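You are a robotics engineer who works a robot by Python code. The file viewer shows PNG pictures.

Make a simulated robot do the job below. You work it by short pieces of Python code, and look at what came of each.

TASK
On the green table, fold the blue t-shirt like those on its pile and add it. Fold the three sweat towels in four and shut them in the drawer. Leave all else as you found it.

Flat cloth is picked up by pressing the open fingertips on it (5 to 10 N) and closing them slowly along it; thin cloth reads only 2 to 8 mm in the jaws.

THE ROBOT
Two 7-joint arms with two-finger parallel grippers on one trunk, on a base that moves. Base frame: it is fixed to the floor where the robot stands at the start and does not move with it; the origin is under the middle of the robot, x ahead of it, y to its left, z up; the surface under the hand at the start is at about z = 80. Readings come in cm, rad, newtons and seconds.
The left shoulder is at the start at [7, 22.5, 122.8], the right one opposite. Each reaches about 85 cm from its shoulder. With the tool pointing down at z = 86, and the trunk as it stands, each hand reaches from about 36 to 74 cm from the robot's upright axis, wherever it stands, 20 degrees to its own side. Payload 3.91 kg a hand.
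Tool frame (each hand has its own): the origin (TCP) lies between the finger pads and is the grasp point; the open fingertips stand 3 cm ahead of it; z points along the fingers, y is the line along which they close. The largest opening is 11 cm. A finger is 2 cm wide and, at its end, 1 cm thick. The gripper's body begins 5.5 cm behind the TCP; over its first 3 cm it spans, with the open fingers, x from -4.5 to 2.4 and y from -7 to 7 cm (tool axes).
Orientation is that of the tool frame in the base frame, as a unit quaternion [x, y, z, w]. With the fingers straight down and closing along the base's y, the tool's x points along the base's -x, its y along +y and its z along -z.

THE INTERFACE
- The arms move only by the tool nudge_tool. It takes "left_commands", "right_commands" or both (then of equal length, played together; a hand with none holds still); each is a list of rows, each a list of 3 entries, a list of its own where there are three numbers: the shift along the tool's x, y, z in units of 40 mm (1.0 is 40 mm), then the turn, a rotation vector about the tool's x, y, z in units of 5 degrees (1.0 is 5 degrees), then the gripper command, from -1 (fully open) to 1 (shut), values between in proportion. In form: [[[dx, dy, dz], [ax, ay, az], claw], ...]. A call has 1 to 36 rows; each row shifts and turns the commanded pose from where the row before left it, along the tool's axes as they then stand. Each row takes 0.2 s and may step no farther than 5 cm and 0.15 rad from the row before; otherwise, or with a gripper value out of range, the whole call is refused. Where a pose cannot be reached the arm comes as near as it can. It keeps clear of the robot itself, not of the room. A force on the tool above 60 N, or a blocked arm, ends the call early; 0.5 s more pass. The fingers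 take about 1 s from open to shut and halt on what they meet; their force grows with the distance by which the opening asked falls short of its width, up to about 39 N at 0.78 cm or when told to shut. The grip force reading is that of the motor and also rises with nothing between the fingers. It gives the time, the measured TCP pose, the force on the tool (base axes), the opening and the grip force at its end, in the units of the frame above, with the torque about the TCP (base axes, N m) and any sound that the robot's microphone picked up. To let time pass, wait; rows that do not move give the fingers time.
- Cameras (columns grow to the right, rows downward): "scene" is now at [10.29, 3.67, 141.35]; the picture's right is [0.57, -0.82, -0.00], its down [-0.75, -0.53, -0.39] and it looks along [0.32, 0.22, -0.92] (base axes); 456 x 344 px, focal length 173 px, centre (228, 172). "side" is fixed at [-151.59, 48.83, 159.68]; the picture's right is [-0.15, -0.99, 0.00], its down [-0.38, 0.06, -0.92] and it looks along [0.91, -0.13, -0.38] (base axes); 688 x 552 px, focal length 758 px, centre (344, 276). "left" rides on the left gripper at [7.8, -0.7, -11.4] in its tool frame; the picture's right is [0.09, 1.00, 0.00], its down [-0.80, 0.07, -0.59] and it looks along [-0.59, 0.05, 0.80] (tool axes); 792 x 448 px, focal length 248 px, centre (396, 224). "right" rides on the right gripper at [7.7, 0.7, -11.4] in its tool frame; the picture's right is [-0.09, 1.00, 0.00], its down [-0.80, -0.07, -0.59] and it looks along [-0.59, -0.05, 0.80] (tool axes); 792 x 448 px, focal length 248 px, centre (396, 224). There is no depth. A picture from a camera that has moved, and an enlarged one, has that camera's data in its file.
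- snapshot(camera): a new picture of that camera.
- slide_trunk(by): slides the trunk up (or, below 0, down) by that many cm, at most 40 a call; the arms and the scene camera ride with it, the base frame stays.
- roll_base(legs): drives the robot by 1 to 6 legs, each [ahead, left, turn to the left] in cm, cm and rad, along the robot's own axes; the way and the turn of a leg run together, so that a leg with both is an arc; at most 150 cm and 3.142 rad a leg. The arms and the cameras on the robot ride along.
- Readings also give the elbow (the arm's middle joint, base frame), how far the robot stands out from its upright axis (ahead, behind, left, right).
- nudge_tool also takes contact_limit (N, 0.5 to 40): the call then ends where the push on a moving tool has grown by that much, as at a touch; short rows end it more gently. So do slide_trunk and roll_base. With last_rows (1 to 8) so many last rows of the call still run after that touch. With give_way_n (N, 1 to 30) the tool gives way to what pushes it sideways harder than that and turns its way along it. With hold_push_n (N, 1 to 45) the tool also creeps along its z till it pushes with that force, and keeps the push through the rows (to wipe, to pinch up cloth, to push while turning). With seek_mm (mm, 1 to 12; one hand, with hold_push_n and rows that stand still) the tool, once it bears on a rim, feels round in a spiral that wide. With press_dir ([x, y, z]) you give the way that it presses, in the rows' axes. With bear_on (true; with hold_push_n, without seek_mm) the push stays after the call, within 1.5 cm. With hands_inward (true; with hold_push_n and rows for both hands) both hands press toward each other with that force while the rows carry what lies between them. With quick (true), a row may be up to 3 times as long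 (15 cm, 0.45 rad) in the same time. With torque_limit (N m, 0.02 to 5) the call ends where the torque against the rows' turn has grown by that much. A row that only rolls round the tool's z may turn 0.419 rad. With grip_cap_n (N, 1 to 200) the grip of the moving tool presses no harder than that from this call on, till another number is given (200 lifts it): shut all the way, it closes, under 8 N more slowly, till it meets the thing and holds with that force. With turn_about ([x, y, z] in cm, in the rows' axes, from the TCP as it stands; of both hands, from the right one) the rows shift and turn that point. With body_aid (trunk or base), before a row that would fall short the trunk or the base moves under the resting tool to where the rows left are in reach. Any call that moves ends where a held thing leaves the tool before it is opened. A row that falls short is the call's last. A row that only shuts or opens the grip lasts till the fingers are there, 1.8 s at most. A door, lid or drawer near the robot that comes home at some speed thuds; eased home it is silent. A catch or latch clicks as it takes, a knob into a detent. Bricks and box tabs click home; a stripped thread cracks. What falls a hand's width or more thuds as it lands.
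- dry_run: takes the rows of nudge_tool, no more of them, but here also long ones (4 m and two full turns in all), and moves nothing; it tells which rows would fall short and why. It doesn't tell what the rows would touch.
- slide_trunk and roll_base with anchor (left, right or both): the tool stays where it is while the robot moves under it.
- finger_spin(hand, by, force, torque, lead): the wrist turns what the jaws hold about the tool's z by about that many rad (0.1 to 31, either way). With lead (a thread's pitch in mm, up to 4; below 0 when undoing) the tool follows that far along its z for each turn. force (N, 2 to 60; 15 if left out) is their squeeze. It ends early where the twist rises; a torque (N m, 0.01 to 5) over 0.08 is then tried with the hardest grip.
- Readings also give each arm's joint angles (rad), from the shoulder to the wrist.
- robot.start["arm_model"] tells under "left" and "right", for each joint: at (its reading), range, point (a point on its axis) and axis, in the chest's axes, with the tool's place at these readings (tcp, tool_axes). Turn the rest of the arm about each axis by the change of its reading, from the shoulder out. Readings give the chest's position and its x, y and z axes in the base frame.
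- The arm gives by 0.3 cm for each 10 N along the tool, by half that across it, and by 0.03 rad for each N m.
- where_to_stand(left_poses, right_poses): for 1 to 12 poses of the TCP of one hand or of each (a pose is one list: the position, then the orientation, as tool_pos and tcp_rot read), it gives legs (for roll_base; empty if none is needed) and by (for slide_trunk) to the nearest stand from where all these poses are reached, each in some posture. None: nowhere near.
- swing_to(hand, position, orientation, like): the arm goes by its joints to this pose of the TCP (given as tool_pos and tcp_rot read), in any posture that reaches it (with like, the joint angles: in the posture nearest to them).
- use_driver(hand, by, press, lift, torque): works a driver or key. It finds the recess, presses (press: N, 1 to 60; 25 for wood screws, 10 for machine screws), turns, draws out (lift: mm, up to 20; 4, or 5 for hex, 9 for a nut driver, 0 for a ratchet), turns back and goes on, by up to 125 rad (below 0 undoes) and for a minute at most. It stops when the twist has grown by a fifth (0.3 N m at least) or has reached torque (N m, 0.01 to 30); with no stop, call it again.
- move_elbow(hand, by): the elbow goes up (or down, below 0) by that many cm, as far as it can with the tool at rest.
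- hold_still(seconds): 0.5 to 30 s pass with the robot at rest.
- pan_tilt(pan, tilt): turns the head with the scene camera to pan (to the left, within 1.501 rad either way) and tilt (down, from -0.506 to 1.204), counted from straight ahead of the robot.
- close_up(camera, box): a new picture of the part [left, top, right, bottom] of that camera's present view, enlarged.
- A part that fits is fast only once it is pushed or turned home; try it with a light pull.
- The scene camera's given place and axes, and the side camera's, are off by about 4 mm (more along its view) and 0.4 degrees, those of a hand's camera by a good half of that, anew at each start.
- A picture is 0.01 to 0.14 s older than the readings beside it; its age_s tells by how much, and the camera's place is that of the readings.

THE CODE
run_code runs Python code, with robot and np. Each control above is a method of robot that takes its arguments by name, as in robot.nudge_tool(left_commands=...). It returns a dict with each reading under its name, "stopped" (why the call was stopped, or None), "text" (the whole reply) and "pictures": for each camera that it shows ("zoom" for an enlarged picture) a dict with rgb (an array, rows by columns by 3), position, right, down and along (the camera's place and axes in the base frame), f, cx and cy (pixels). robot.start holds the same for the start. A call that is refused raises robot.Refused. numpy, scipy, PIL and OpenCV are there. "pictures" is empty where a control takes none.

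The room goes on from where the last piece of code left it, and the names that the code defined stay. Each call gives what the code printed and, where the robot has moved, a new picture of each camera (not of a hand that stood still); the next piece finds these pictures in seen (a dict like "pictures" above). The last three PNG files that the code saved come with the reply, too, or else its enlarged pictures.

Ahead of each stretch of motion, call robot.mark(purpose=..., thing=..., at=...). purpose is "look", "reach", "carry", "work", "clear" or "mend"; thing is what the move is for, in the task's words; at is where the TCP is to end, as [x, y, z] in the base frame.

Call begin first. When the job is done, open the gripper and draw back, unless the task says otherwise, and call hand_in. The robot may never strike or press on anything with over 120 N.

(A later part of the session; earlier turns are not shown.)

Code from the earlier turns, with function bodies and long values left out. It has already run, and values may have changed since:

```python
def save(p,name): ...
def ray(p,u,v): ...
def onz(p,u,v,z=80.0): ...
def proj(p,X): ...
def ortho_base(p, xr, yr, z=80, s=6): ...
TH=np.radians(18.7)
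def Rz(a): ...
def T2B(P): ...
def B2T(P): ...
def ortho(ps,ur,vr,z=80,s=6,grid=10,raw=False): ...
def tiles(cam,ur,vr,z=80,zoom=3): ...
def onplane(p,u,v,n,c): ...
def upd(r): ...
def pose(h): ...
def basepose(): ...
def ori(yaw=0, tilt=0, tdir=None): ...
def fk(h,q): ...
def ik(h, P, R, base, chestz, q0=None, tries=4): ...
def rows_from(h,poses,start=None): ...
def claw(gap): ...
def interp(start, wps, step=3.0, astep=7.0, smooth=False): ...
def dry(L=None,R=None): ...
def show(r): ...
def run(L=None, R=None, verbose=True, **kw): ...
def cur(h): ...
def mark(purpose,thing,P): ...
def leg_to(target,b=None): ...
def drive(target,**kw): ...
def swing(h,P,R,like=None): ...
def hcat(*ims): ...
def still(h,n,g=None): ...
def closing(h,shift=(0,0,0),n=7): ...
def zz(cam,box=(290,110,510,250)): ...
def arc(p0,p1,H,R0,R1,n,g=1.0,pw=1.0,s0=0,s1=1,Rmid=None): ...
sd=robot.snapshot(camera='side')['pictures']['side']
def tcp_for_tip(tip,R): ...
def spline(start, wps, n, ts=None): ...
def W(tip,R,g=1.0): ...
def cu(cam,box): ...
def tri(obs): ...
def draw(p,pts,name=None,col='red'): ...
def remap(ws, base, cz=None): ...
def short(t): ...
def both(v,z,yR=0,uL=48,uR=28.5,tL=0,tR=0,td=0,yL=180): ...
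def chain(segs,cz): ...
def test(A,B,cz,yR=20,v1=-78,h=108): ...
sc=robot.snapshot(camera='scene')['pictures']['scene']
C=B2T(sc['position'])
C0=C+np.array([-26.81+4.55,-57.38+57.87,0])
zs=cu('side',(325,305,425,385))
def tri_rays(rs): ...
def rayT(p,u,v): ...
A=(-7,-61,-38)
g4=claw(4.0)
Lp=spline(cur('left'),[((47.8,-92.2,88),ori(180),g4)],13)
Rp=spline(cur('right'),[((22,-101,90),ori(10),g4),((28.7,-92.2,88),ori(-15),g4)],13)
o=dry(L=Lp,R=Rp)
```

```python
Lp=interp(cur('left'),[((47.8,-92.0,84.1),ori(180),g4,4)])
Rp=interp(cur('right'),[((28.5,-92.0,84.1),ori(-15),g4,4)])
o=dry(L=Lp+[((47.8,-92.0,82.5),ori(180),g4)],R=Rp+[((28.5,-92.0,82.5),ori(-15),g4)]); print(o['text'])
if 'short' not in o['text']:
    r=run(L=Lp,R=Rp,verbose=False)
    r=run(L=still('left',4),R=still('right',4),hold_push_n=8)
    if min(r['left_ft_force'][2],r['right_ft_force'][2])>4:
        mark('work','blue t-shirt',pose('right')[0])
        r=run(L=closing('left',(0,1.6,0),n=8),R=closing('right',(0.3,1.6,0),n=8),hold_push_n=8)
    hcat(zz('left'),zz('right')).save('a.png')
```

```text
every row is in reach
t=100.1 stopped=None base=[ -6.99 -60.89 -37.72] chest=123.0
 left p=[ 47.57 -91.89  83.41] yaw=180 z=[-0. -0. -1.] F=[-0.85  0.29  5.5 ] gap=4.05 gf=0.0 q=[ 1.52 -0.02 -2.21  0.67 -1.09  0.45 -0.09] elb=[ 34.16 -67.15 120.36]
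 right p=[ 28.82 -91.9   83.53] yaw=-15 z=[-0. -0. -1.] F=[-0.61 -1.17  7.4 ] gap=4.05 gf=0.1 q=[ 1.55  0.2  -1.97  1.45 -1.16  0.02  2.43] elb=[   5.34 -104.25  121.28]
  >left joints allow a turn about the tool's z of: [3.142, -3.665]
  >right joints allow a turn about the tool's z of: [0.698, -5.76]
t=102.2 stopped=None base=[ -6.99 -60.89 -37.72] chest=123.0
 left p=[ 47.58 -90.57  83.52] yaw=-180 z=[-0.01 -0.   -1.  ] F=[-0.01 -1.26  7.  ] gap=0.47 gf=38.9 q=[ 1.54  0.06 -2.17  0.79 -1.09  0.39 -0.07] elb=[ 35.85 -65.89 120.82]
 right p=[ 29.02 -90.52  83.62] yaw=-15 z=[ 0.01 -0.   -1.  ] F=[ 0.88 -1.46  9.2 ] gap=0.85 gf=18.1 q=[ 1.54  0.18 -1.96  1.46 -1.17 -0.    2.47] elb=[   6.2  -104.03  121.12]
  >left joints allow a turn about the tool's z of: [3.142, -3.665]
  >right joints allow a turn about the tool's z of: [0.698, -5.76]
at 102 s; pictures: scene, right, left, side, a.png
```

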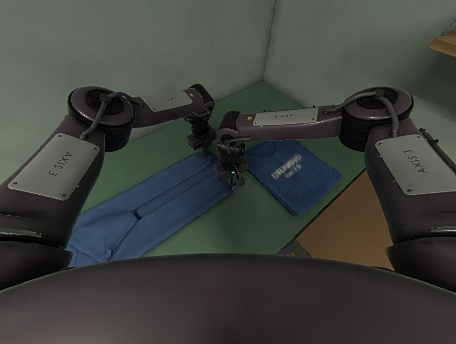

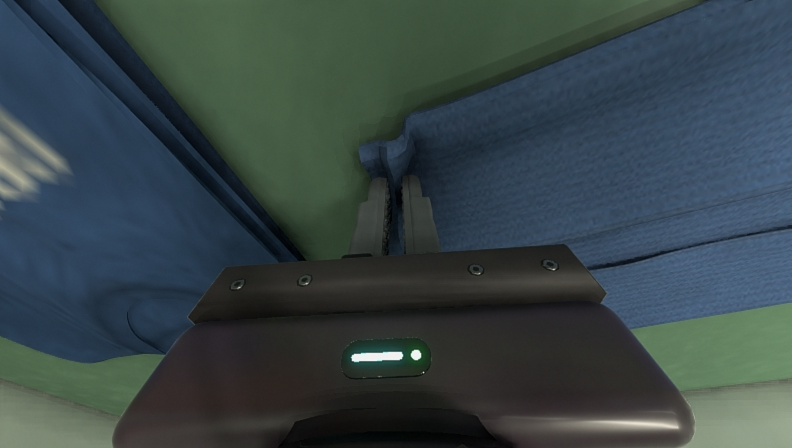

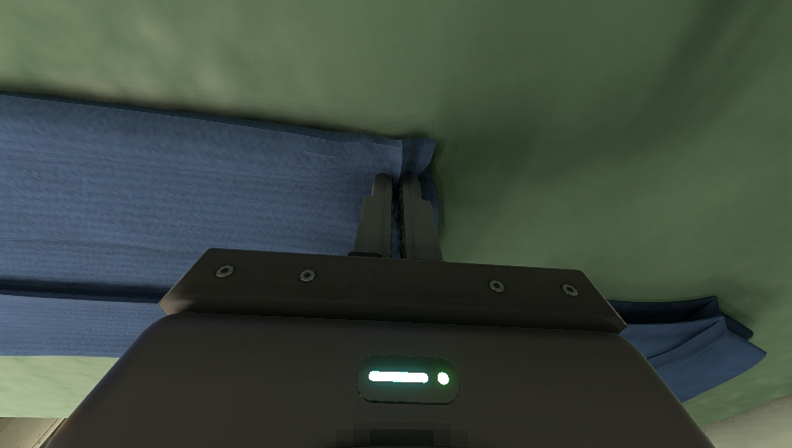

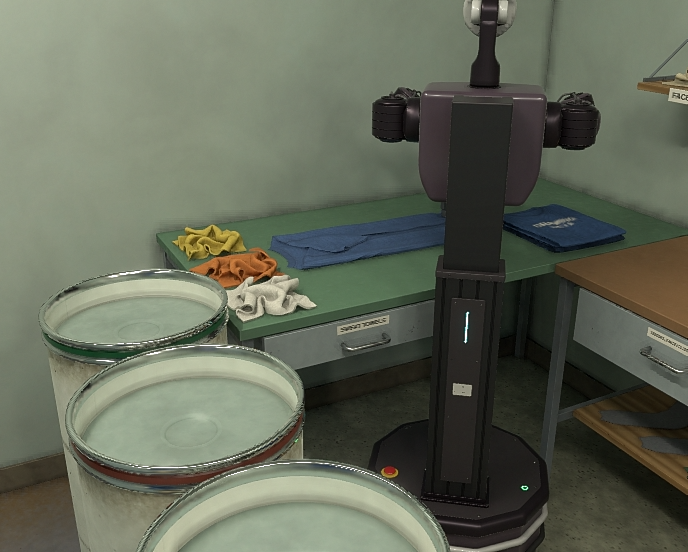

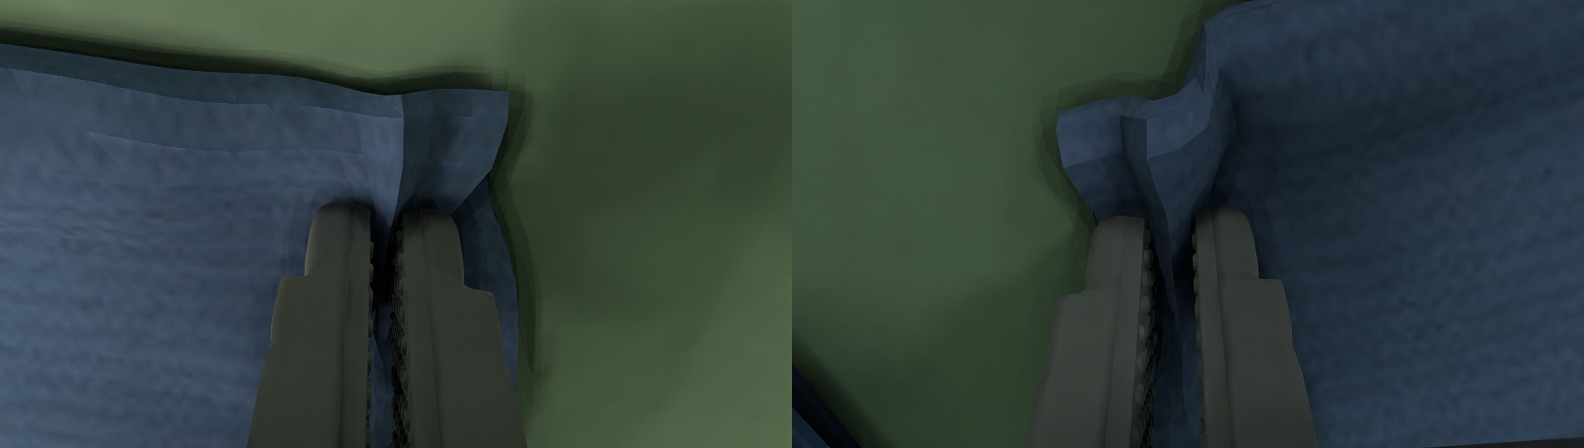

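```python
pL,RL,_=cur('left');pR,RR,_=cur('right')
Lp=spline(cur('left'),[((47.7,-87.5,92),ori(180),1),((48.3,-78,103.3),ori(180),1)],12)
Rp=spline(cur('right'),[((28.8,-87.5,92),ori(-10),1),((29.3,-76,103.3),ori(-6),1)],12)
o=dry(L=Lp,R=Rp); print(o['text'])
if 'short' not in o['text']:
    mark('work','blue t-shirt',(28.8,-32,85))
    r=run(L=Lp,R=Rp)
    hcat(zz('left',(250,90,550,260)),zz('right',(250,90,550,260))).save('a.png')
    save(cu('scene',(100,110,260,240)),'b.png')
```

```text
every row is in reach
t=105.3 stopped=None base=[ -6.99 -60.88 -37.72] chest=122.8
 left p=[ 48.12 -77.76 102.72] yaw=180 z=[ 0.    0.01 -1.  ] F=[-1.17 -0.03 -0.6 ] gap=0.42 gf=38.6 q=[ 2.09  0.55 -2.16  1.54 -1.29  0.44  0.01] elb=[ 39.31 -50.36 135.29]
 right p=[ 29.36 -75.78 102.94] yaw=-6 z=[-0.01  0.   -1.  ] F=[ 1.46  0.25 -0.1 ] gap=0.72 gf=13.9 q=[ 2.04 -0.09 -1.81  1.64 -1.26  0.45  2.75] elb=[  8.59 -95.51 136.16]
  >left joints allow a turn about the tool's z of: [3.142, -2.967]
  >right joints allow a turn about the tool's z of: [0.349, -2.967]
at 106 s; pictures: scene, right, left, side, a.png, b.png
```

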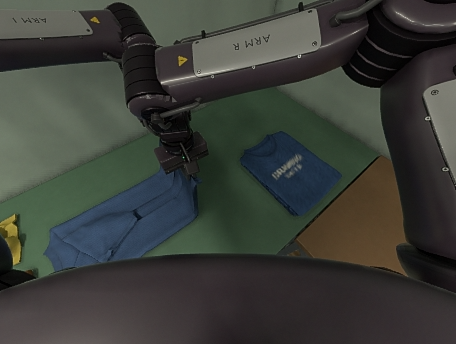

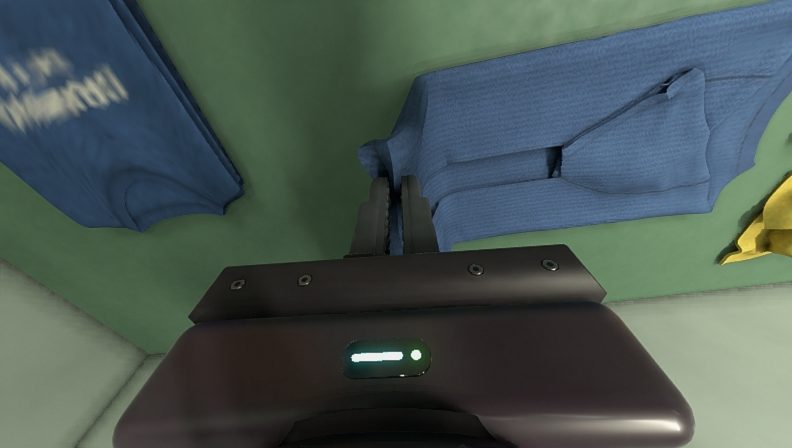

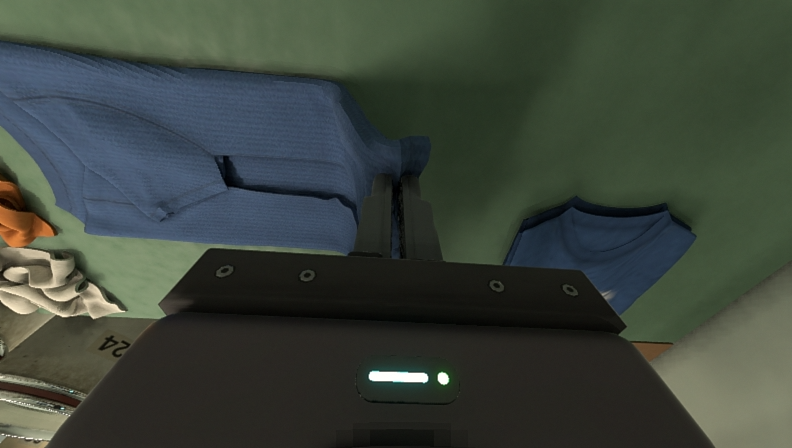

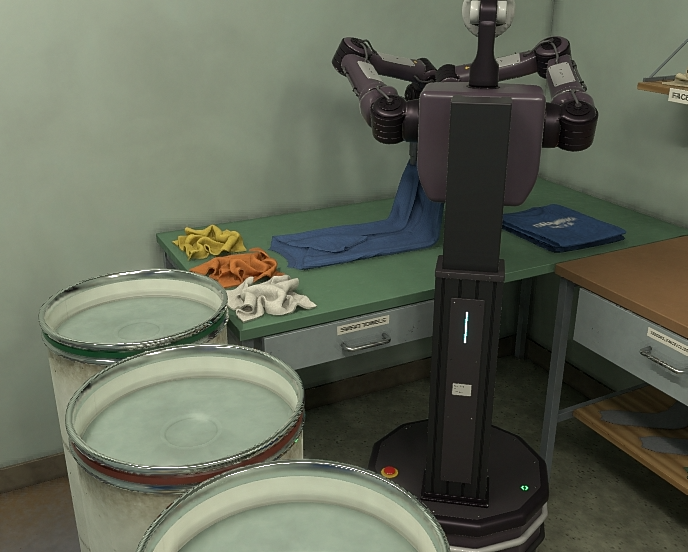

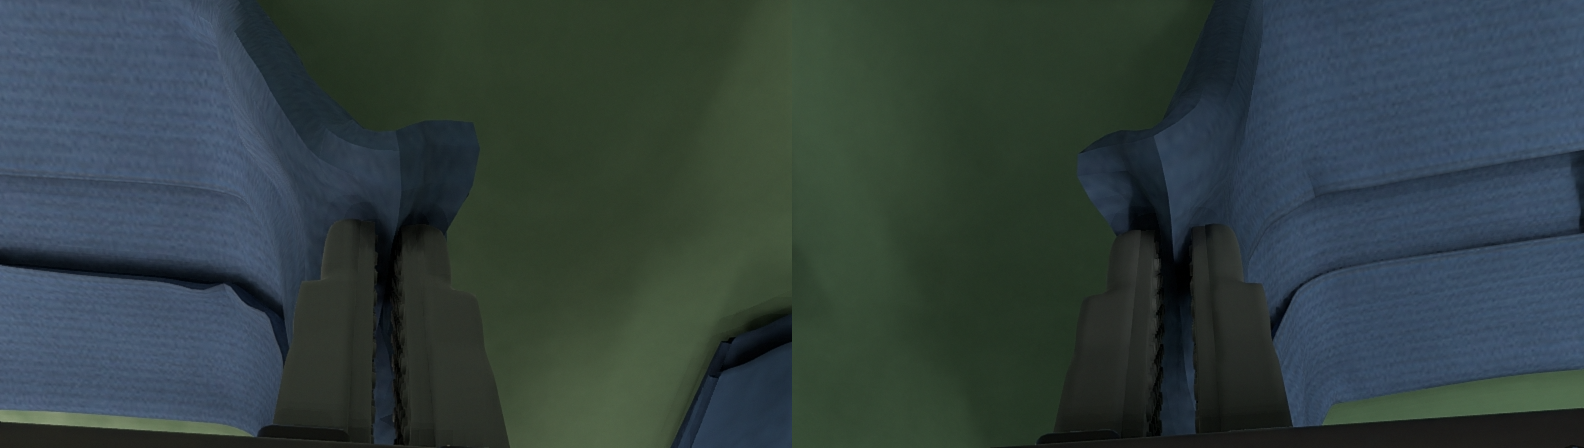

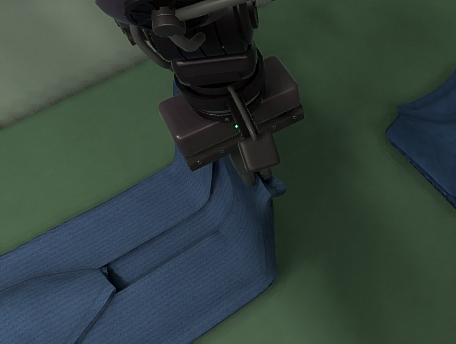

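```python
r=drive((-9,-37,-32))
save(cu('side',(230,110,470,302)),'a.png')
```

```text
t=108.2 stopped=None base=[ -9.14 -36.48 -32.39] chest=122.8
 left p=[ 47.58 -48.08 102.71] yaw=-175 z=[ 0.    0.01 -1.  ] F=[-1.14  0.7   0.1 ] gap=0.46 gf=39.1 q=[ 2.1   0.55 -2.16  1.54 -1.29  0.44  0.01] elb=[ 36.28 -21.42 135.3 ]
 right p=[ 28.6  -47.82 103.07] yaw=-1 z=[-0.01  0.   -1.  ] F=[-0.19  0.38 -0.6 ] gap=0.72 gf=13.8 q=[ 2.04 -0.09 -1.8   1.64 -1.26  0.45  2.75] elb=[  9.61 -69.38 135.94]
at 108 s; pictures: scene, right, left, side, a.png
```

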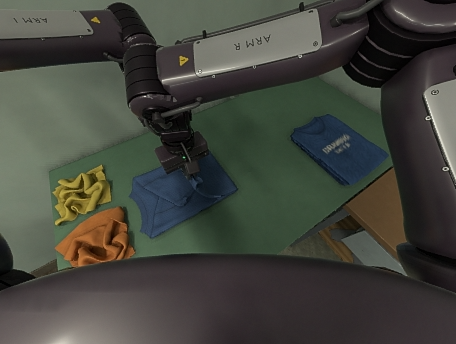

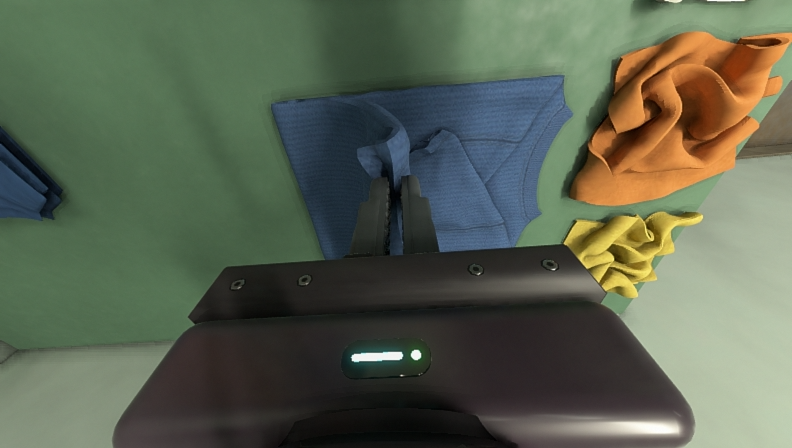

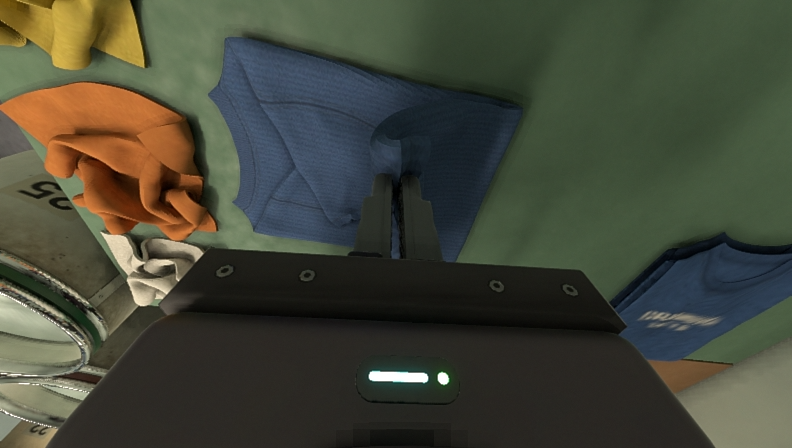

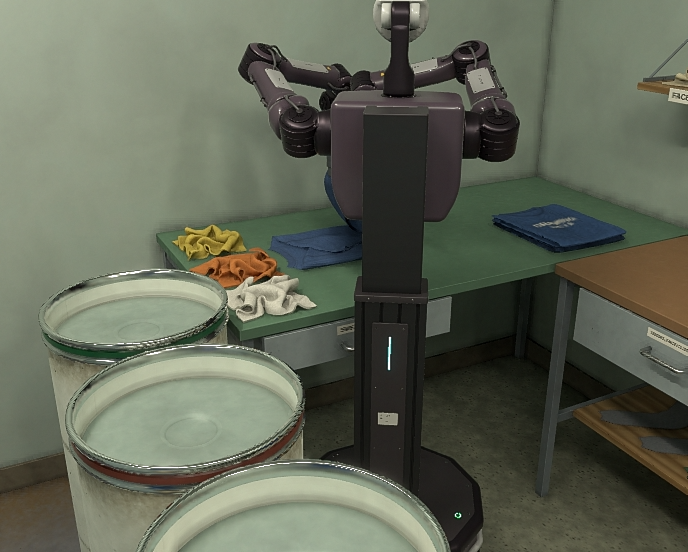

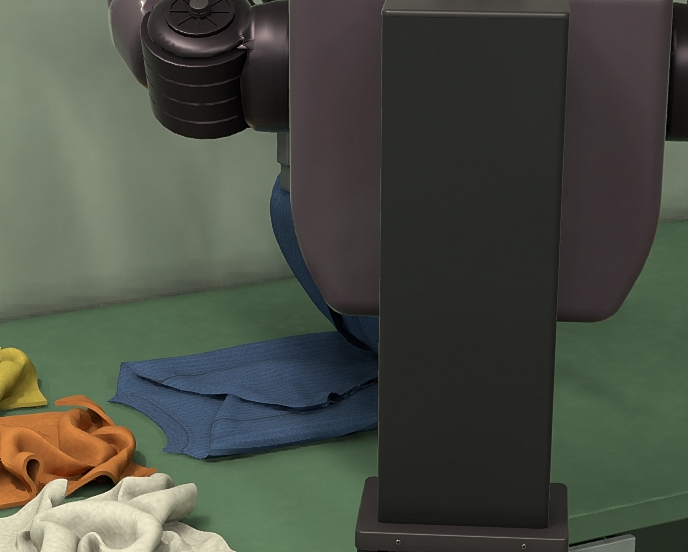

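```python
r=drive((-7.5,-36.5,-14),anchor='both')
def hands_ortho(ur,vr,z=81,s=14,grid=5):
    pl=robot.snapshot(camera='left')['pictures']['left']; pr=robot.snapshot(camera='right')['pictures']['right']
    return hcat(ortho(pl,ur,vr,s=s,grid=grid,z=z),ortho(pr,ur,vr,s=s,grid=grid,z=z))
hands_ortho((18,60),(-68,-20)).save('a.png')
```

```text
t=111.3 stopped=None base=[ -7.7  -36.68 -14.23] chest=123.0
 left p=[ 47.57 -48.39 102.74] yaw=-175 z=[ 0.    0.01 -1.  ] F=[-0.76 -0.06 -0.6 ] gap=0.44 gf=38.9 q=[ 2.    0.04 -2.09  1.2  -1.26  0.57 -0.1 ] elb=[ 31.46 -23.68 134.54]
 right p=[ 28.65 -48.16 103.02] yaw=-1 z=[-0.01  0.01 -1.  ] F=[ 0.63  0.31 -0.7 ] gap=0.72 gf=13.8 q=[ 2.03  0.35 -1.81  2.01 -1.31  0.36  3.  ] elb=[ 17.01 -74.18 135.25]
at 112 s; pictures: scene, side, a.png
```

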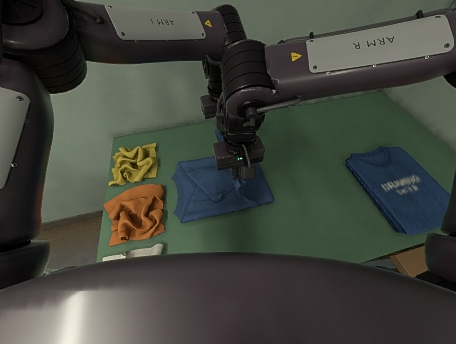

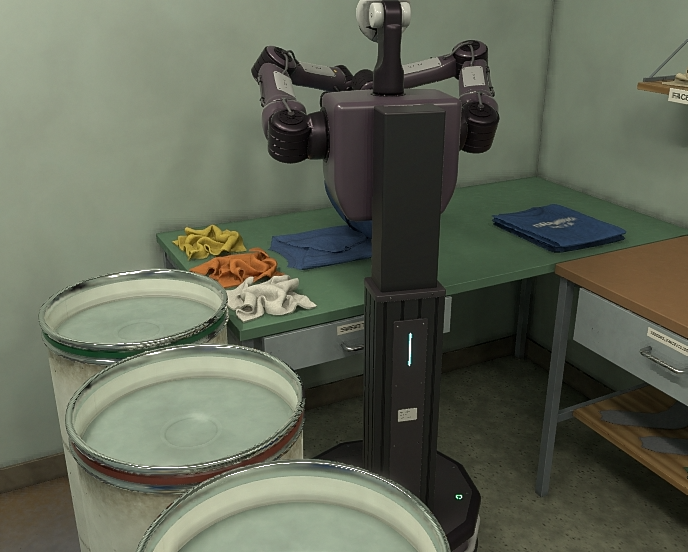

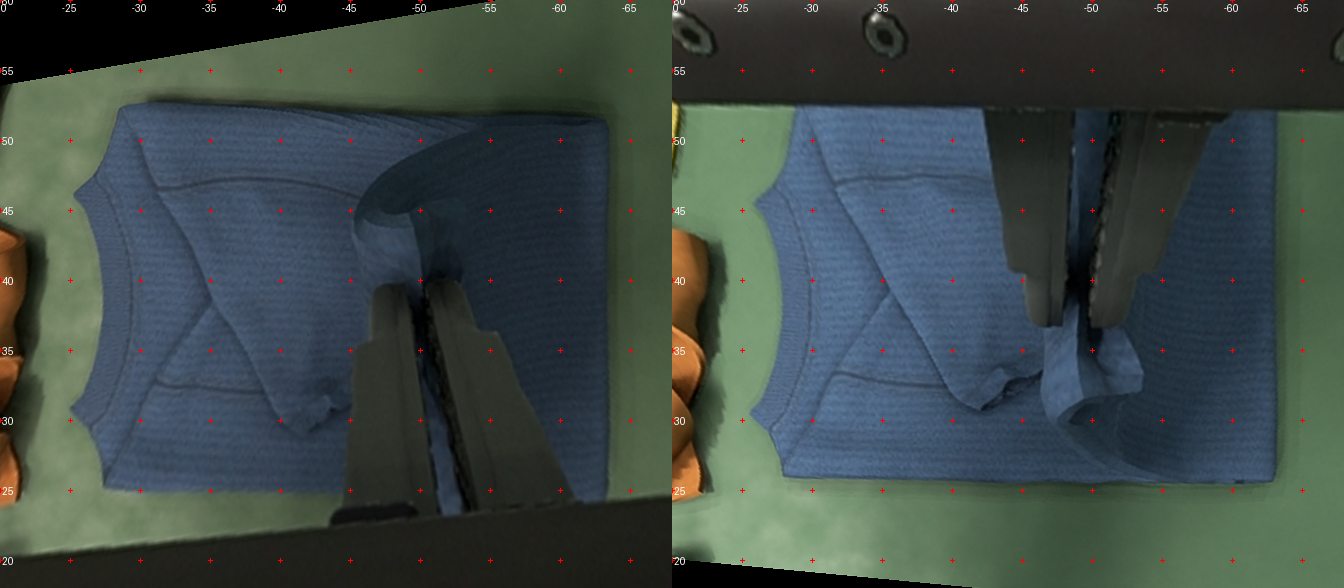

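```python
Lp=spline(cur('left'),[((48.0,-42.5,100.5),ori(180),1),((48.4,-36.5,93),ori(180),1),((48.6,-33.5,85.0),ori(180),1)],14)
Rp=spline(cur('right'),[((29.3,-42.5,100.5),ori(10),1),((29.8,-36.5,93),ori(16),1),((30.0,-33.3,85.0),ori(18),1)],14)
o=dry(L=Lp,R=Rp); print(o['text'])
if 'short' not in o['text']:
    r=run(L=Lp,R=Rp)
    hcat(zz('left',(230,70,570,260)),zz('right',(230,70,570,260))).save('b.png')
    ps=tiles('scene',(18,60),(-68,-20),zoom=4)
    ortho(ps,(18,60),(-68,-20),s=16,grid=5,z=81).save('a.png')
```

```text
every row is in reach
t=114.8 stopped=None base=[ -7.7  -36.68 -14.35] chest=122.9
 left p=[ 48.49 -33.31  85.09] yaw=180 z=[ 0. -0. -1.] F=[0.  0.  2.5] gap=0.43 gf=39.1 q=[ 1.71  0.44 -2.19  1.43 -1.03  0.19 -0.32] elb=[ 34.41 -12.1  125.82]
 right p=[ 29.84 -33.09  85.15] yaw=18 z=[ 0. -0. -1.] F=[-0.03 -0.73  2.  ] gap=0.67 gf=11.7 q=[ 1.59 -0.22 -1.97  1.49 -1.17  0.04  2.73] elb=[ 23.93 -58.96 122.69]
  >left joints allow a turn about the tool's z of: [2.793, -3.491]
  >right joints allow a turn about the tool's z of: [0.349, -1.571]
at 115 s; pictures: scene, right, left, side, b.png, a.png
```

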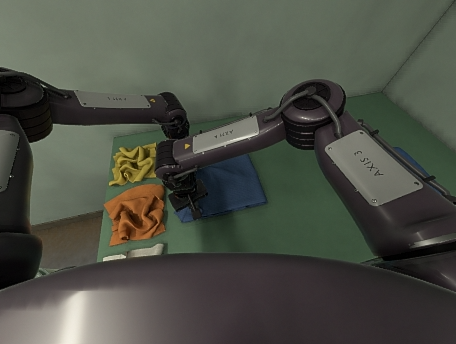

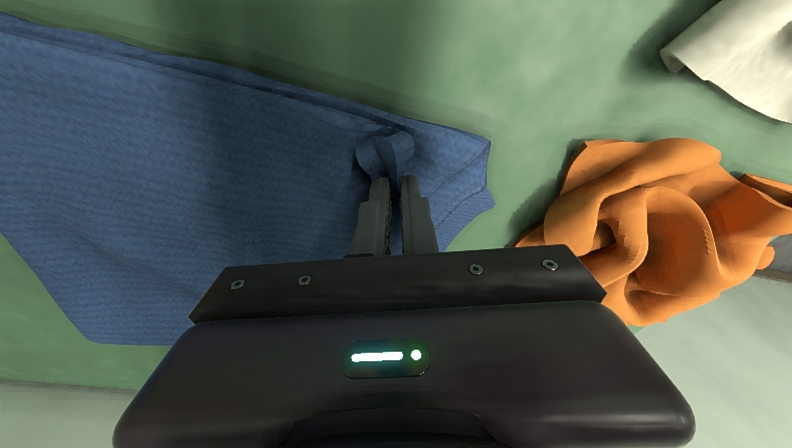

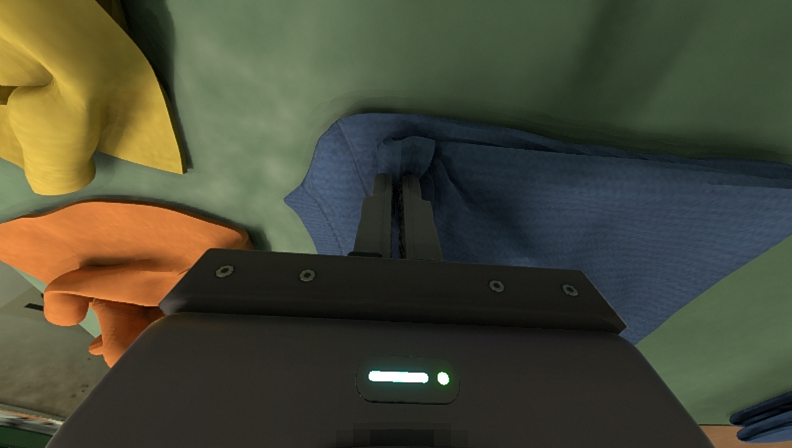

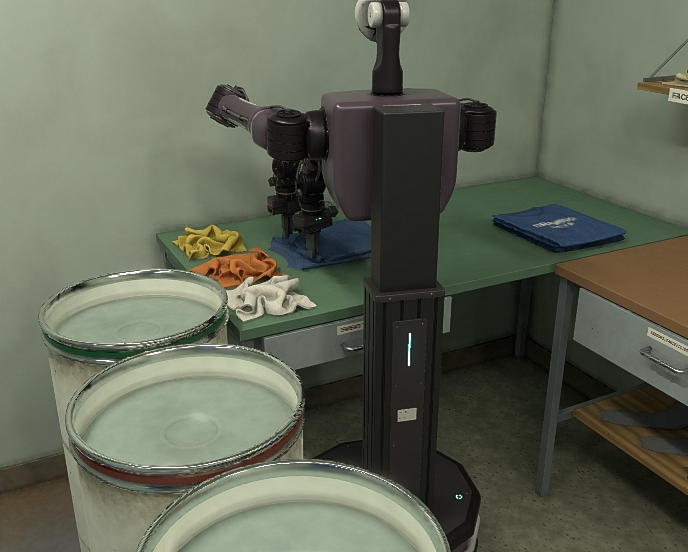

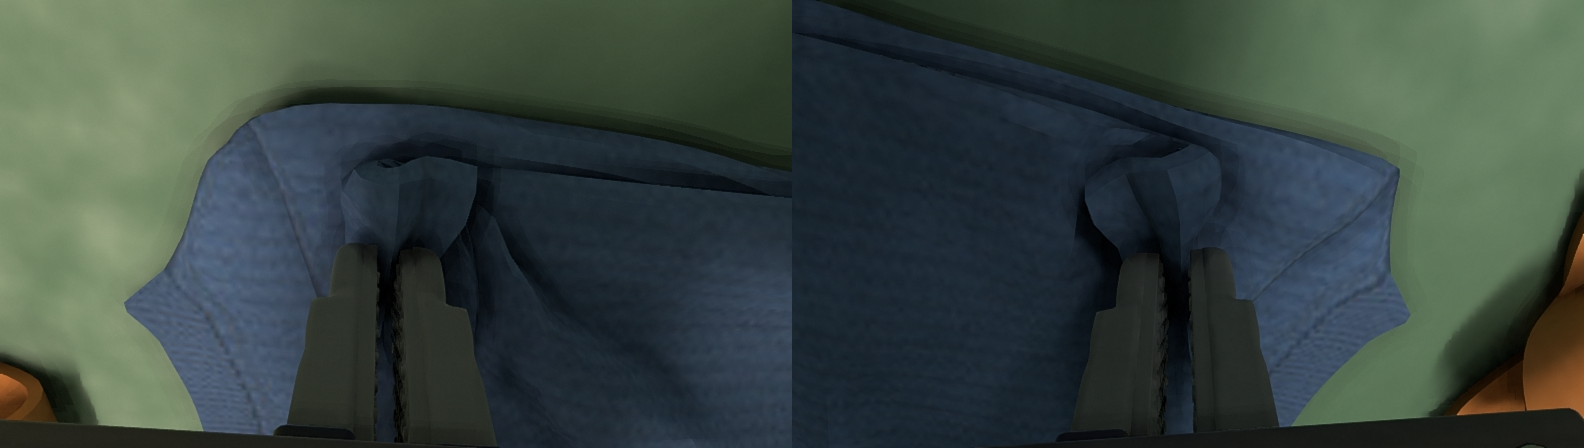

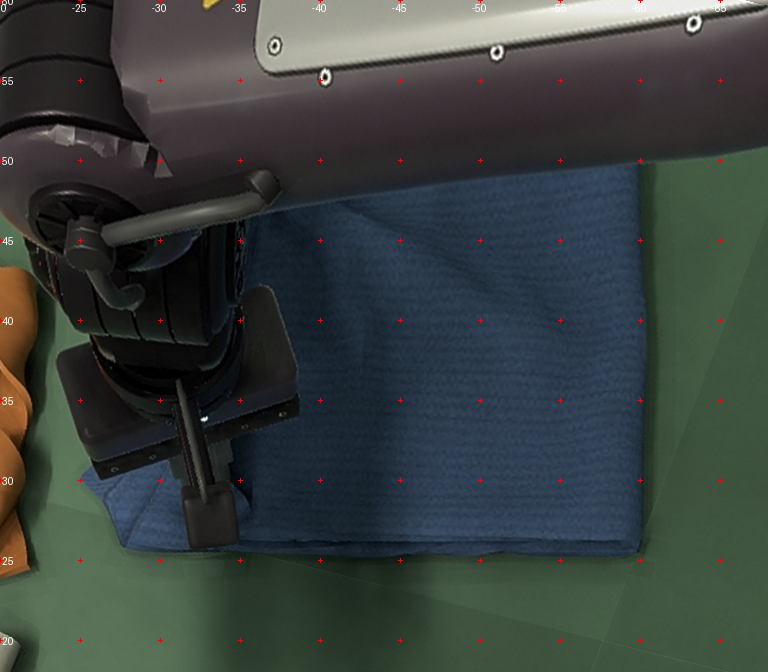

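```python
pL,RL,_=cur('left');pR,RR,_=cur('right')
def rel(p,yaw):
    return [(p+[0,0.3,0.2],ori(yaw),g4,2),(p+[0,2,0.3],ori(yaw),g4,2),(p+[0,5,0.3],ori(yaw,5,90),g4,3),(p+[0,7.5,0.2],ori(yaw,10,90),g4,2),(p+[0,5,4.5],ori(yaw,5,90),g4,3)]
Lp=interp(cur('left'),rel(pL,180)); Rp=interp(cur('right'),rel(pR,18))
o=dry(L=Lp,R=Rp); print(o['text'])
if 'short' not in o['text']:
    mark('clear','blue t-shirt',Rp[-1][0])
    r=run(L=Lp,R=Rp)
    hcat(zz('left',(230,70,570,260)),zz('right',(230,70,570,260))).save('b.png')
    hands_ortho((20,58),(-48,-18),z=81.3,s=20).save('a.png')
    save(cu('side',(255,210,375,290)),'c.png')
```

```text
every row is in reach
t=118.2 stopped=None base=[ -7.7  -36.68 -14.35] chest=122.8
 left p=[ 48.58 -28.46  89.64] yaw=180 z=[-0.    0.09 -1.  ] F=[-0.29 -0.54 -0.4 ] gap=4.04 gf=0.0 q=[ 1.8   0.55 -2.15  1.52 -1.2   0.18 -0.38] elb=[ 33.51  -9.   127.86]
 right p=[ 29.86 -28.12  89.39] yaw=18 z=[ 0.    0.09 -1.  ] F=[ 0.1   0.92 -0.3 ] gap=4.00 gf=0.0 q=[ 1.62 -0.26 -1.84  1.46 -1.21  0.07  2.75] elb=[ 23.65 -57.74 123.84]
  >left joints allow a turn about the tool's z of: [2.793, -3.491]
  >right joints allow a turn about the tool's z of: [0.349, -1.571]
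at 118 s; pictures: scene, right, left, side, b.png, a.png, c.png
```

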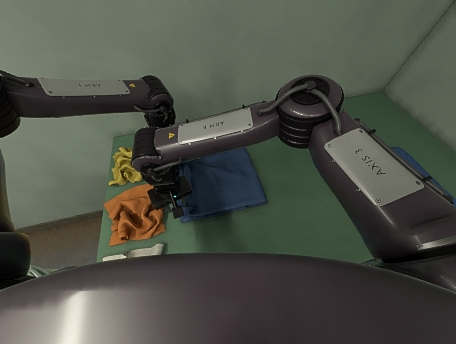

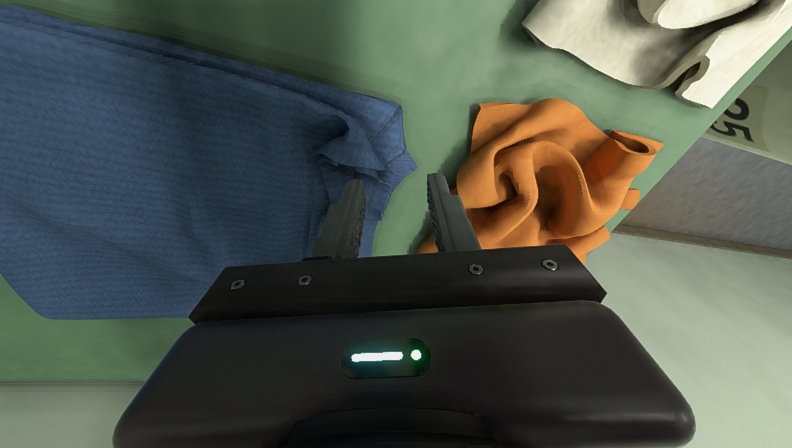

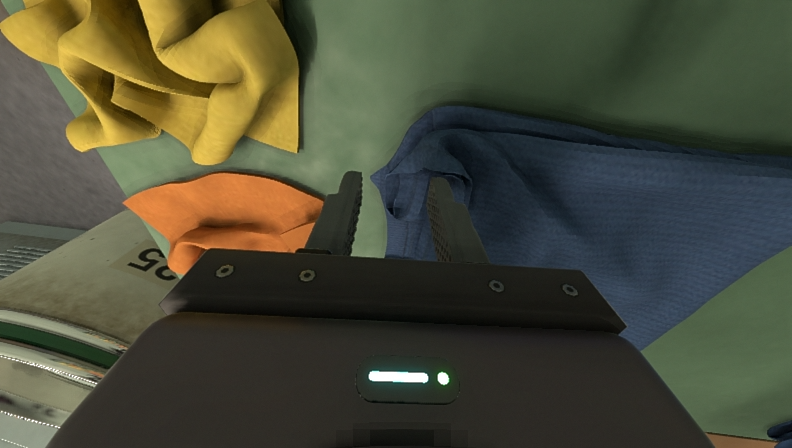

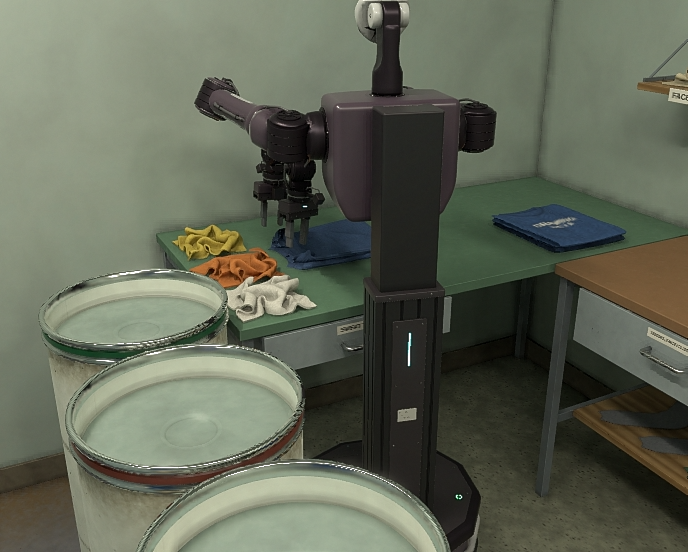

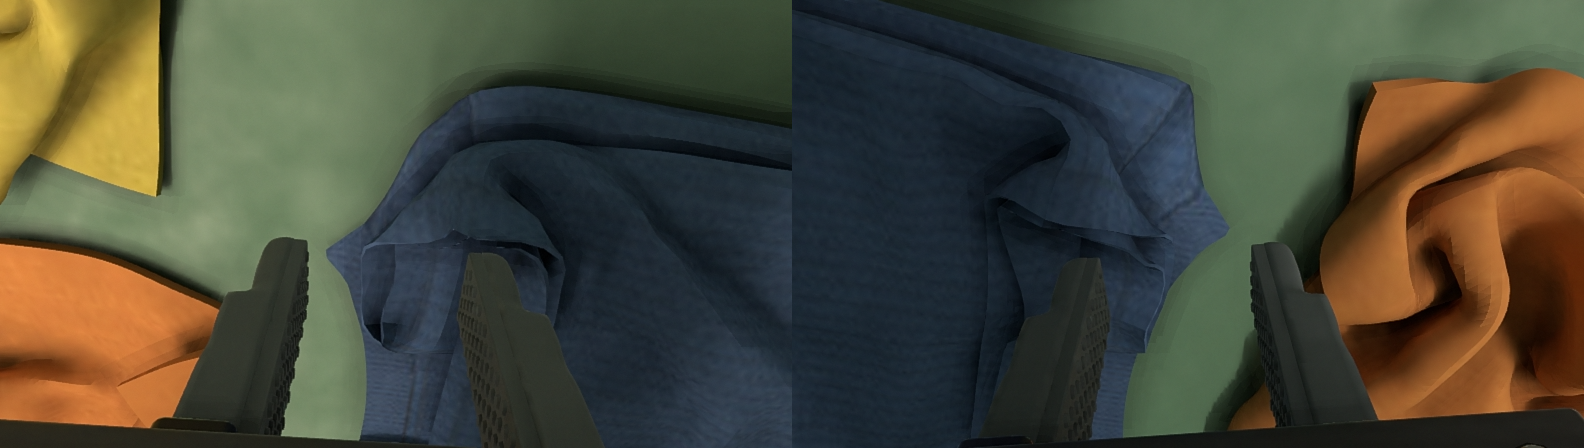

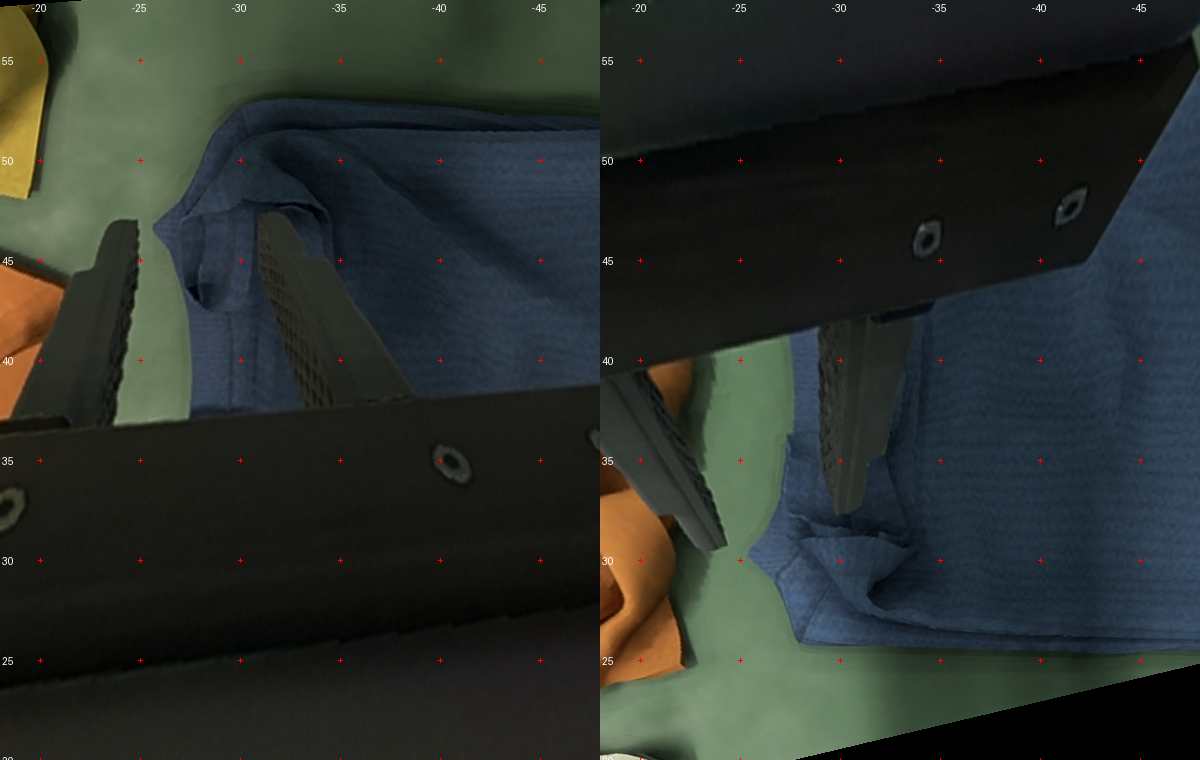

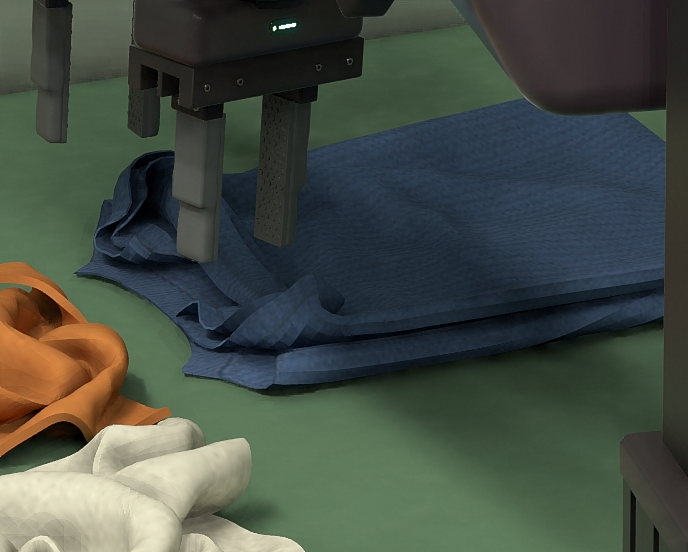

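```python
g1=claw(0.8)
ts=[0,4,6,9,12,14,16]
Lw=[W((46,-37.5,86.5),ori(180,8,180),g1),W((45.5,-38,82.3),ori(180,8,180),g1),W((47,-33.5,82.2),ori(180,5,180),g1),W((50,-29,82.0),ori(180),g1),W((51.5,-26,82.0),ori(180,6,90),g1),W((50.5,-26,86),ori(180,3,90),g1)]
Rw=[W((32,-37,86.5),ori(18,5,0),g1),W((32.3,-37.5,82.3),ori(18,5,0),g1),W((31,-33,82.2),ori(18),g1),W((28,-28.3,82.0),ori(18,5,90),g1),W((26.7,-25.5,82.0),ori(18,10,90),g1),W((28,-25.5,86),ori(18,8,90),g1)]
Lp=spline(cur('left'),Lw,20,ts);Rp=spline(cur('right'),Rw,20,ts)
o=dry(L=Lp,R=Rp); print(o['text'])
if 'short' not in o['text']:
    mark('mend','blue t-shirt',Rp[-1][0])
    r=run(L=Lp,R=Rp)
    hcat(zz('left',(300,70,640,260)),zz('right',(160,70,500,260))).save('b.png')
    hands_ortho((20,58),(-48,-18),z=81.5,s=20).save('a.png')
    save(cu('side',(255,210,375,290)),'c.png')
```

```text
every row is in reach
t=122.7 stopped=None base=[ -7.71 -36.68 -14.35] chest=122.7
 left p=[ 50.38 -26.21  88.85] yaw=-180 z=[ 0.    0.05 -1.  ] F=[-0.51 -0.88  0.7 ] gap=0.79 gf=0.1 q=[ 1.79  0.59 -2.18  1.48 -1.15  0.2  -0.45] elb=[ 33.14  -7.24 127.51]
 right p=[ 28.19 -25.88  89.05] yaw=18 z=[-0.01  0.14 -0.99] F=[-0.53  0.6  -0.6 ] gap=0.75 gf=0.0 q=[ 1.49 -0.26 -1.75  1.46 -1.26 -0.04  2.72] elb=[ 23.76 -57.88 120.28]
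  >left joints allow a turn about the tool's z of: [2.618, -3.491]
  >right joints allow a turn about the tool's z of: [0.349, -2.094]
at 123 s; pictures: scene, right, left, side, b.png, a.png, c.png
```

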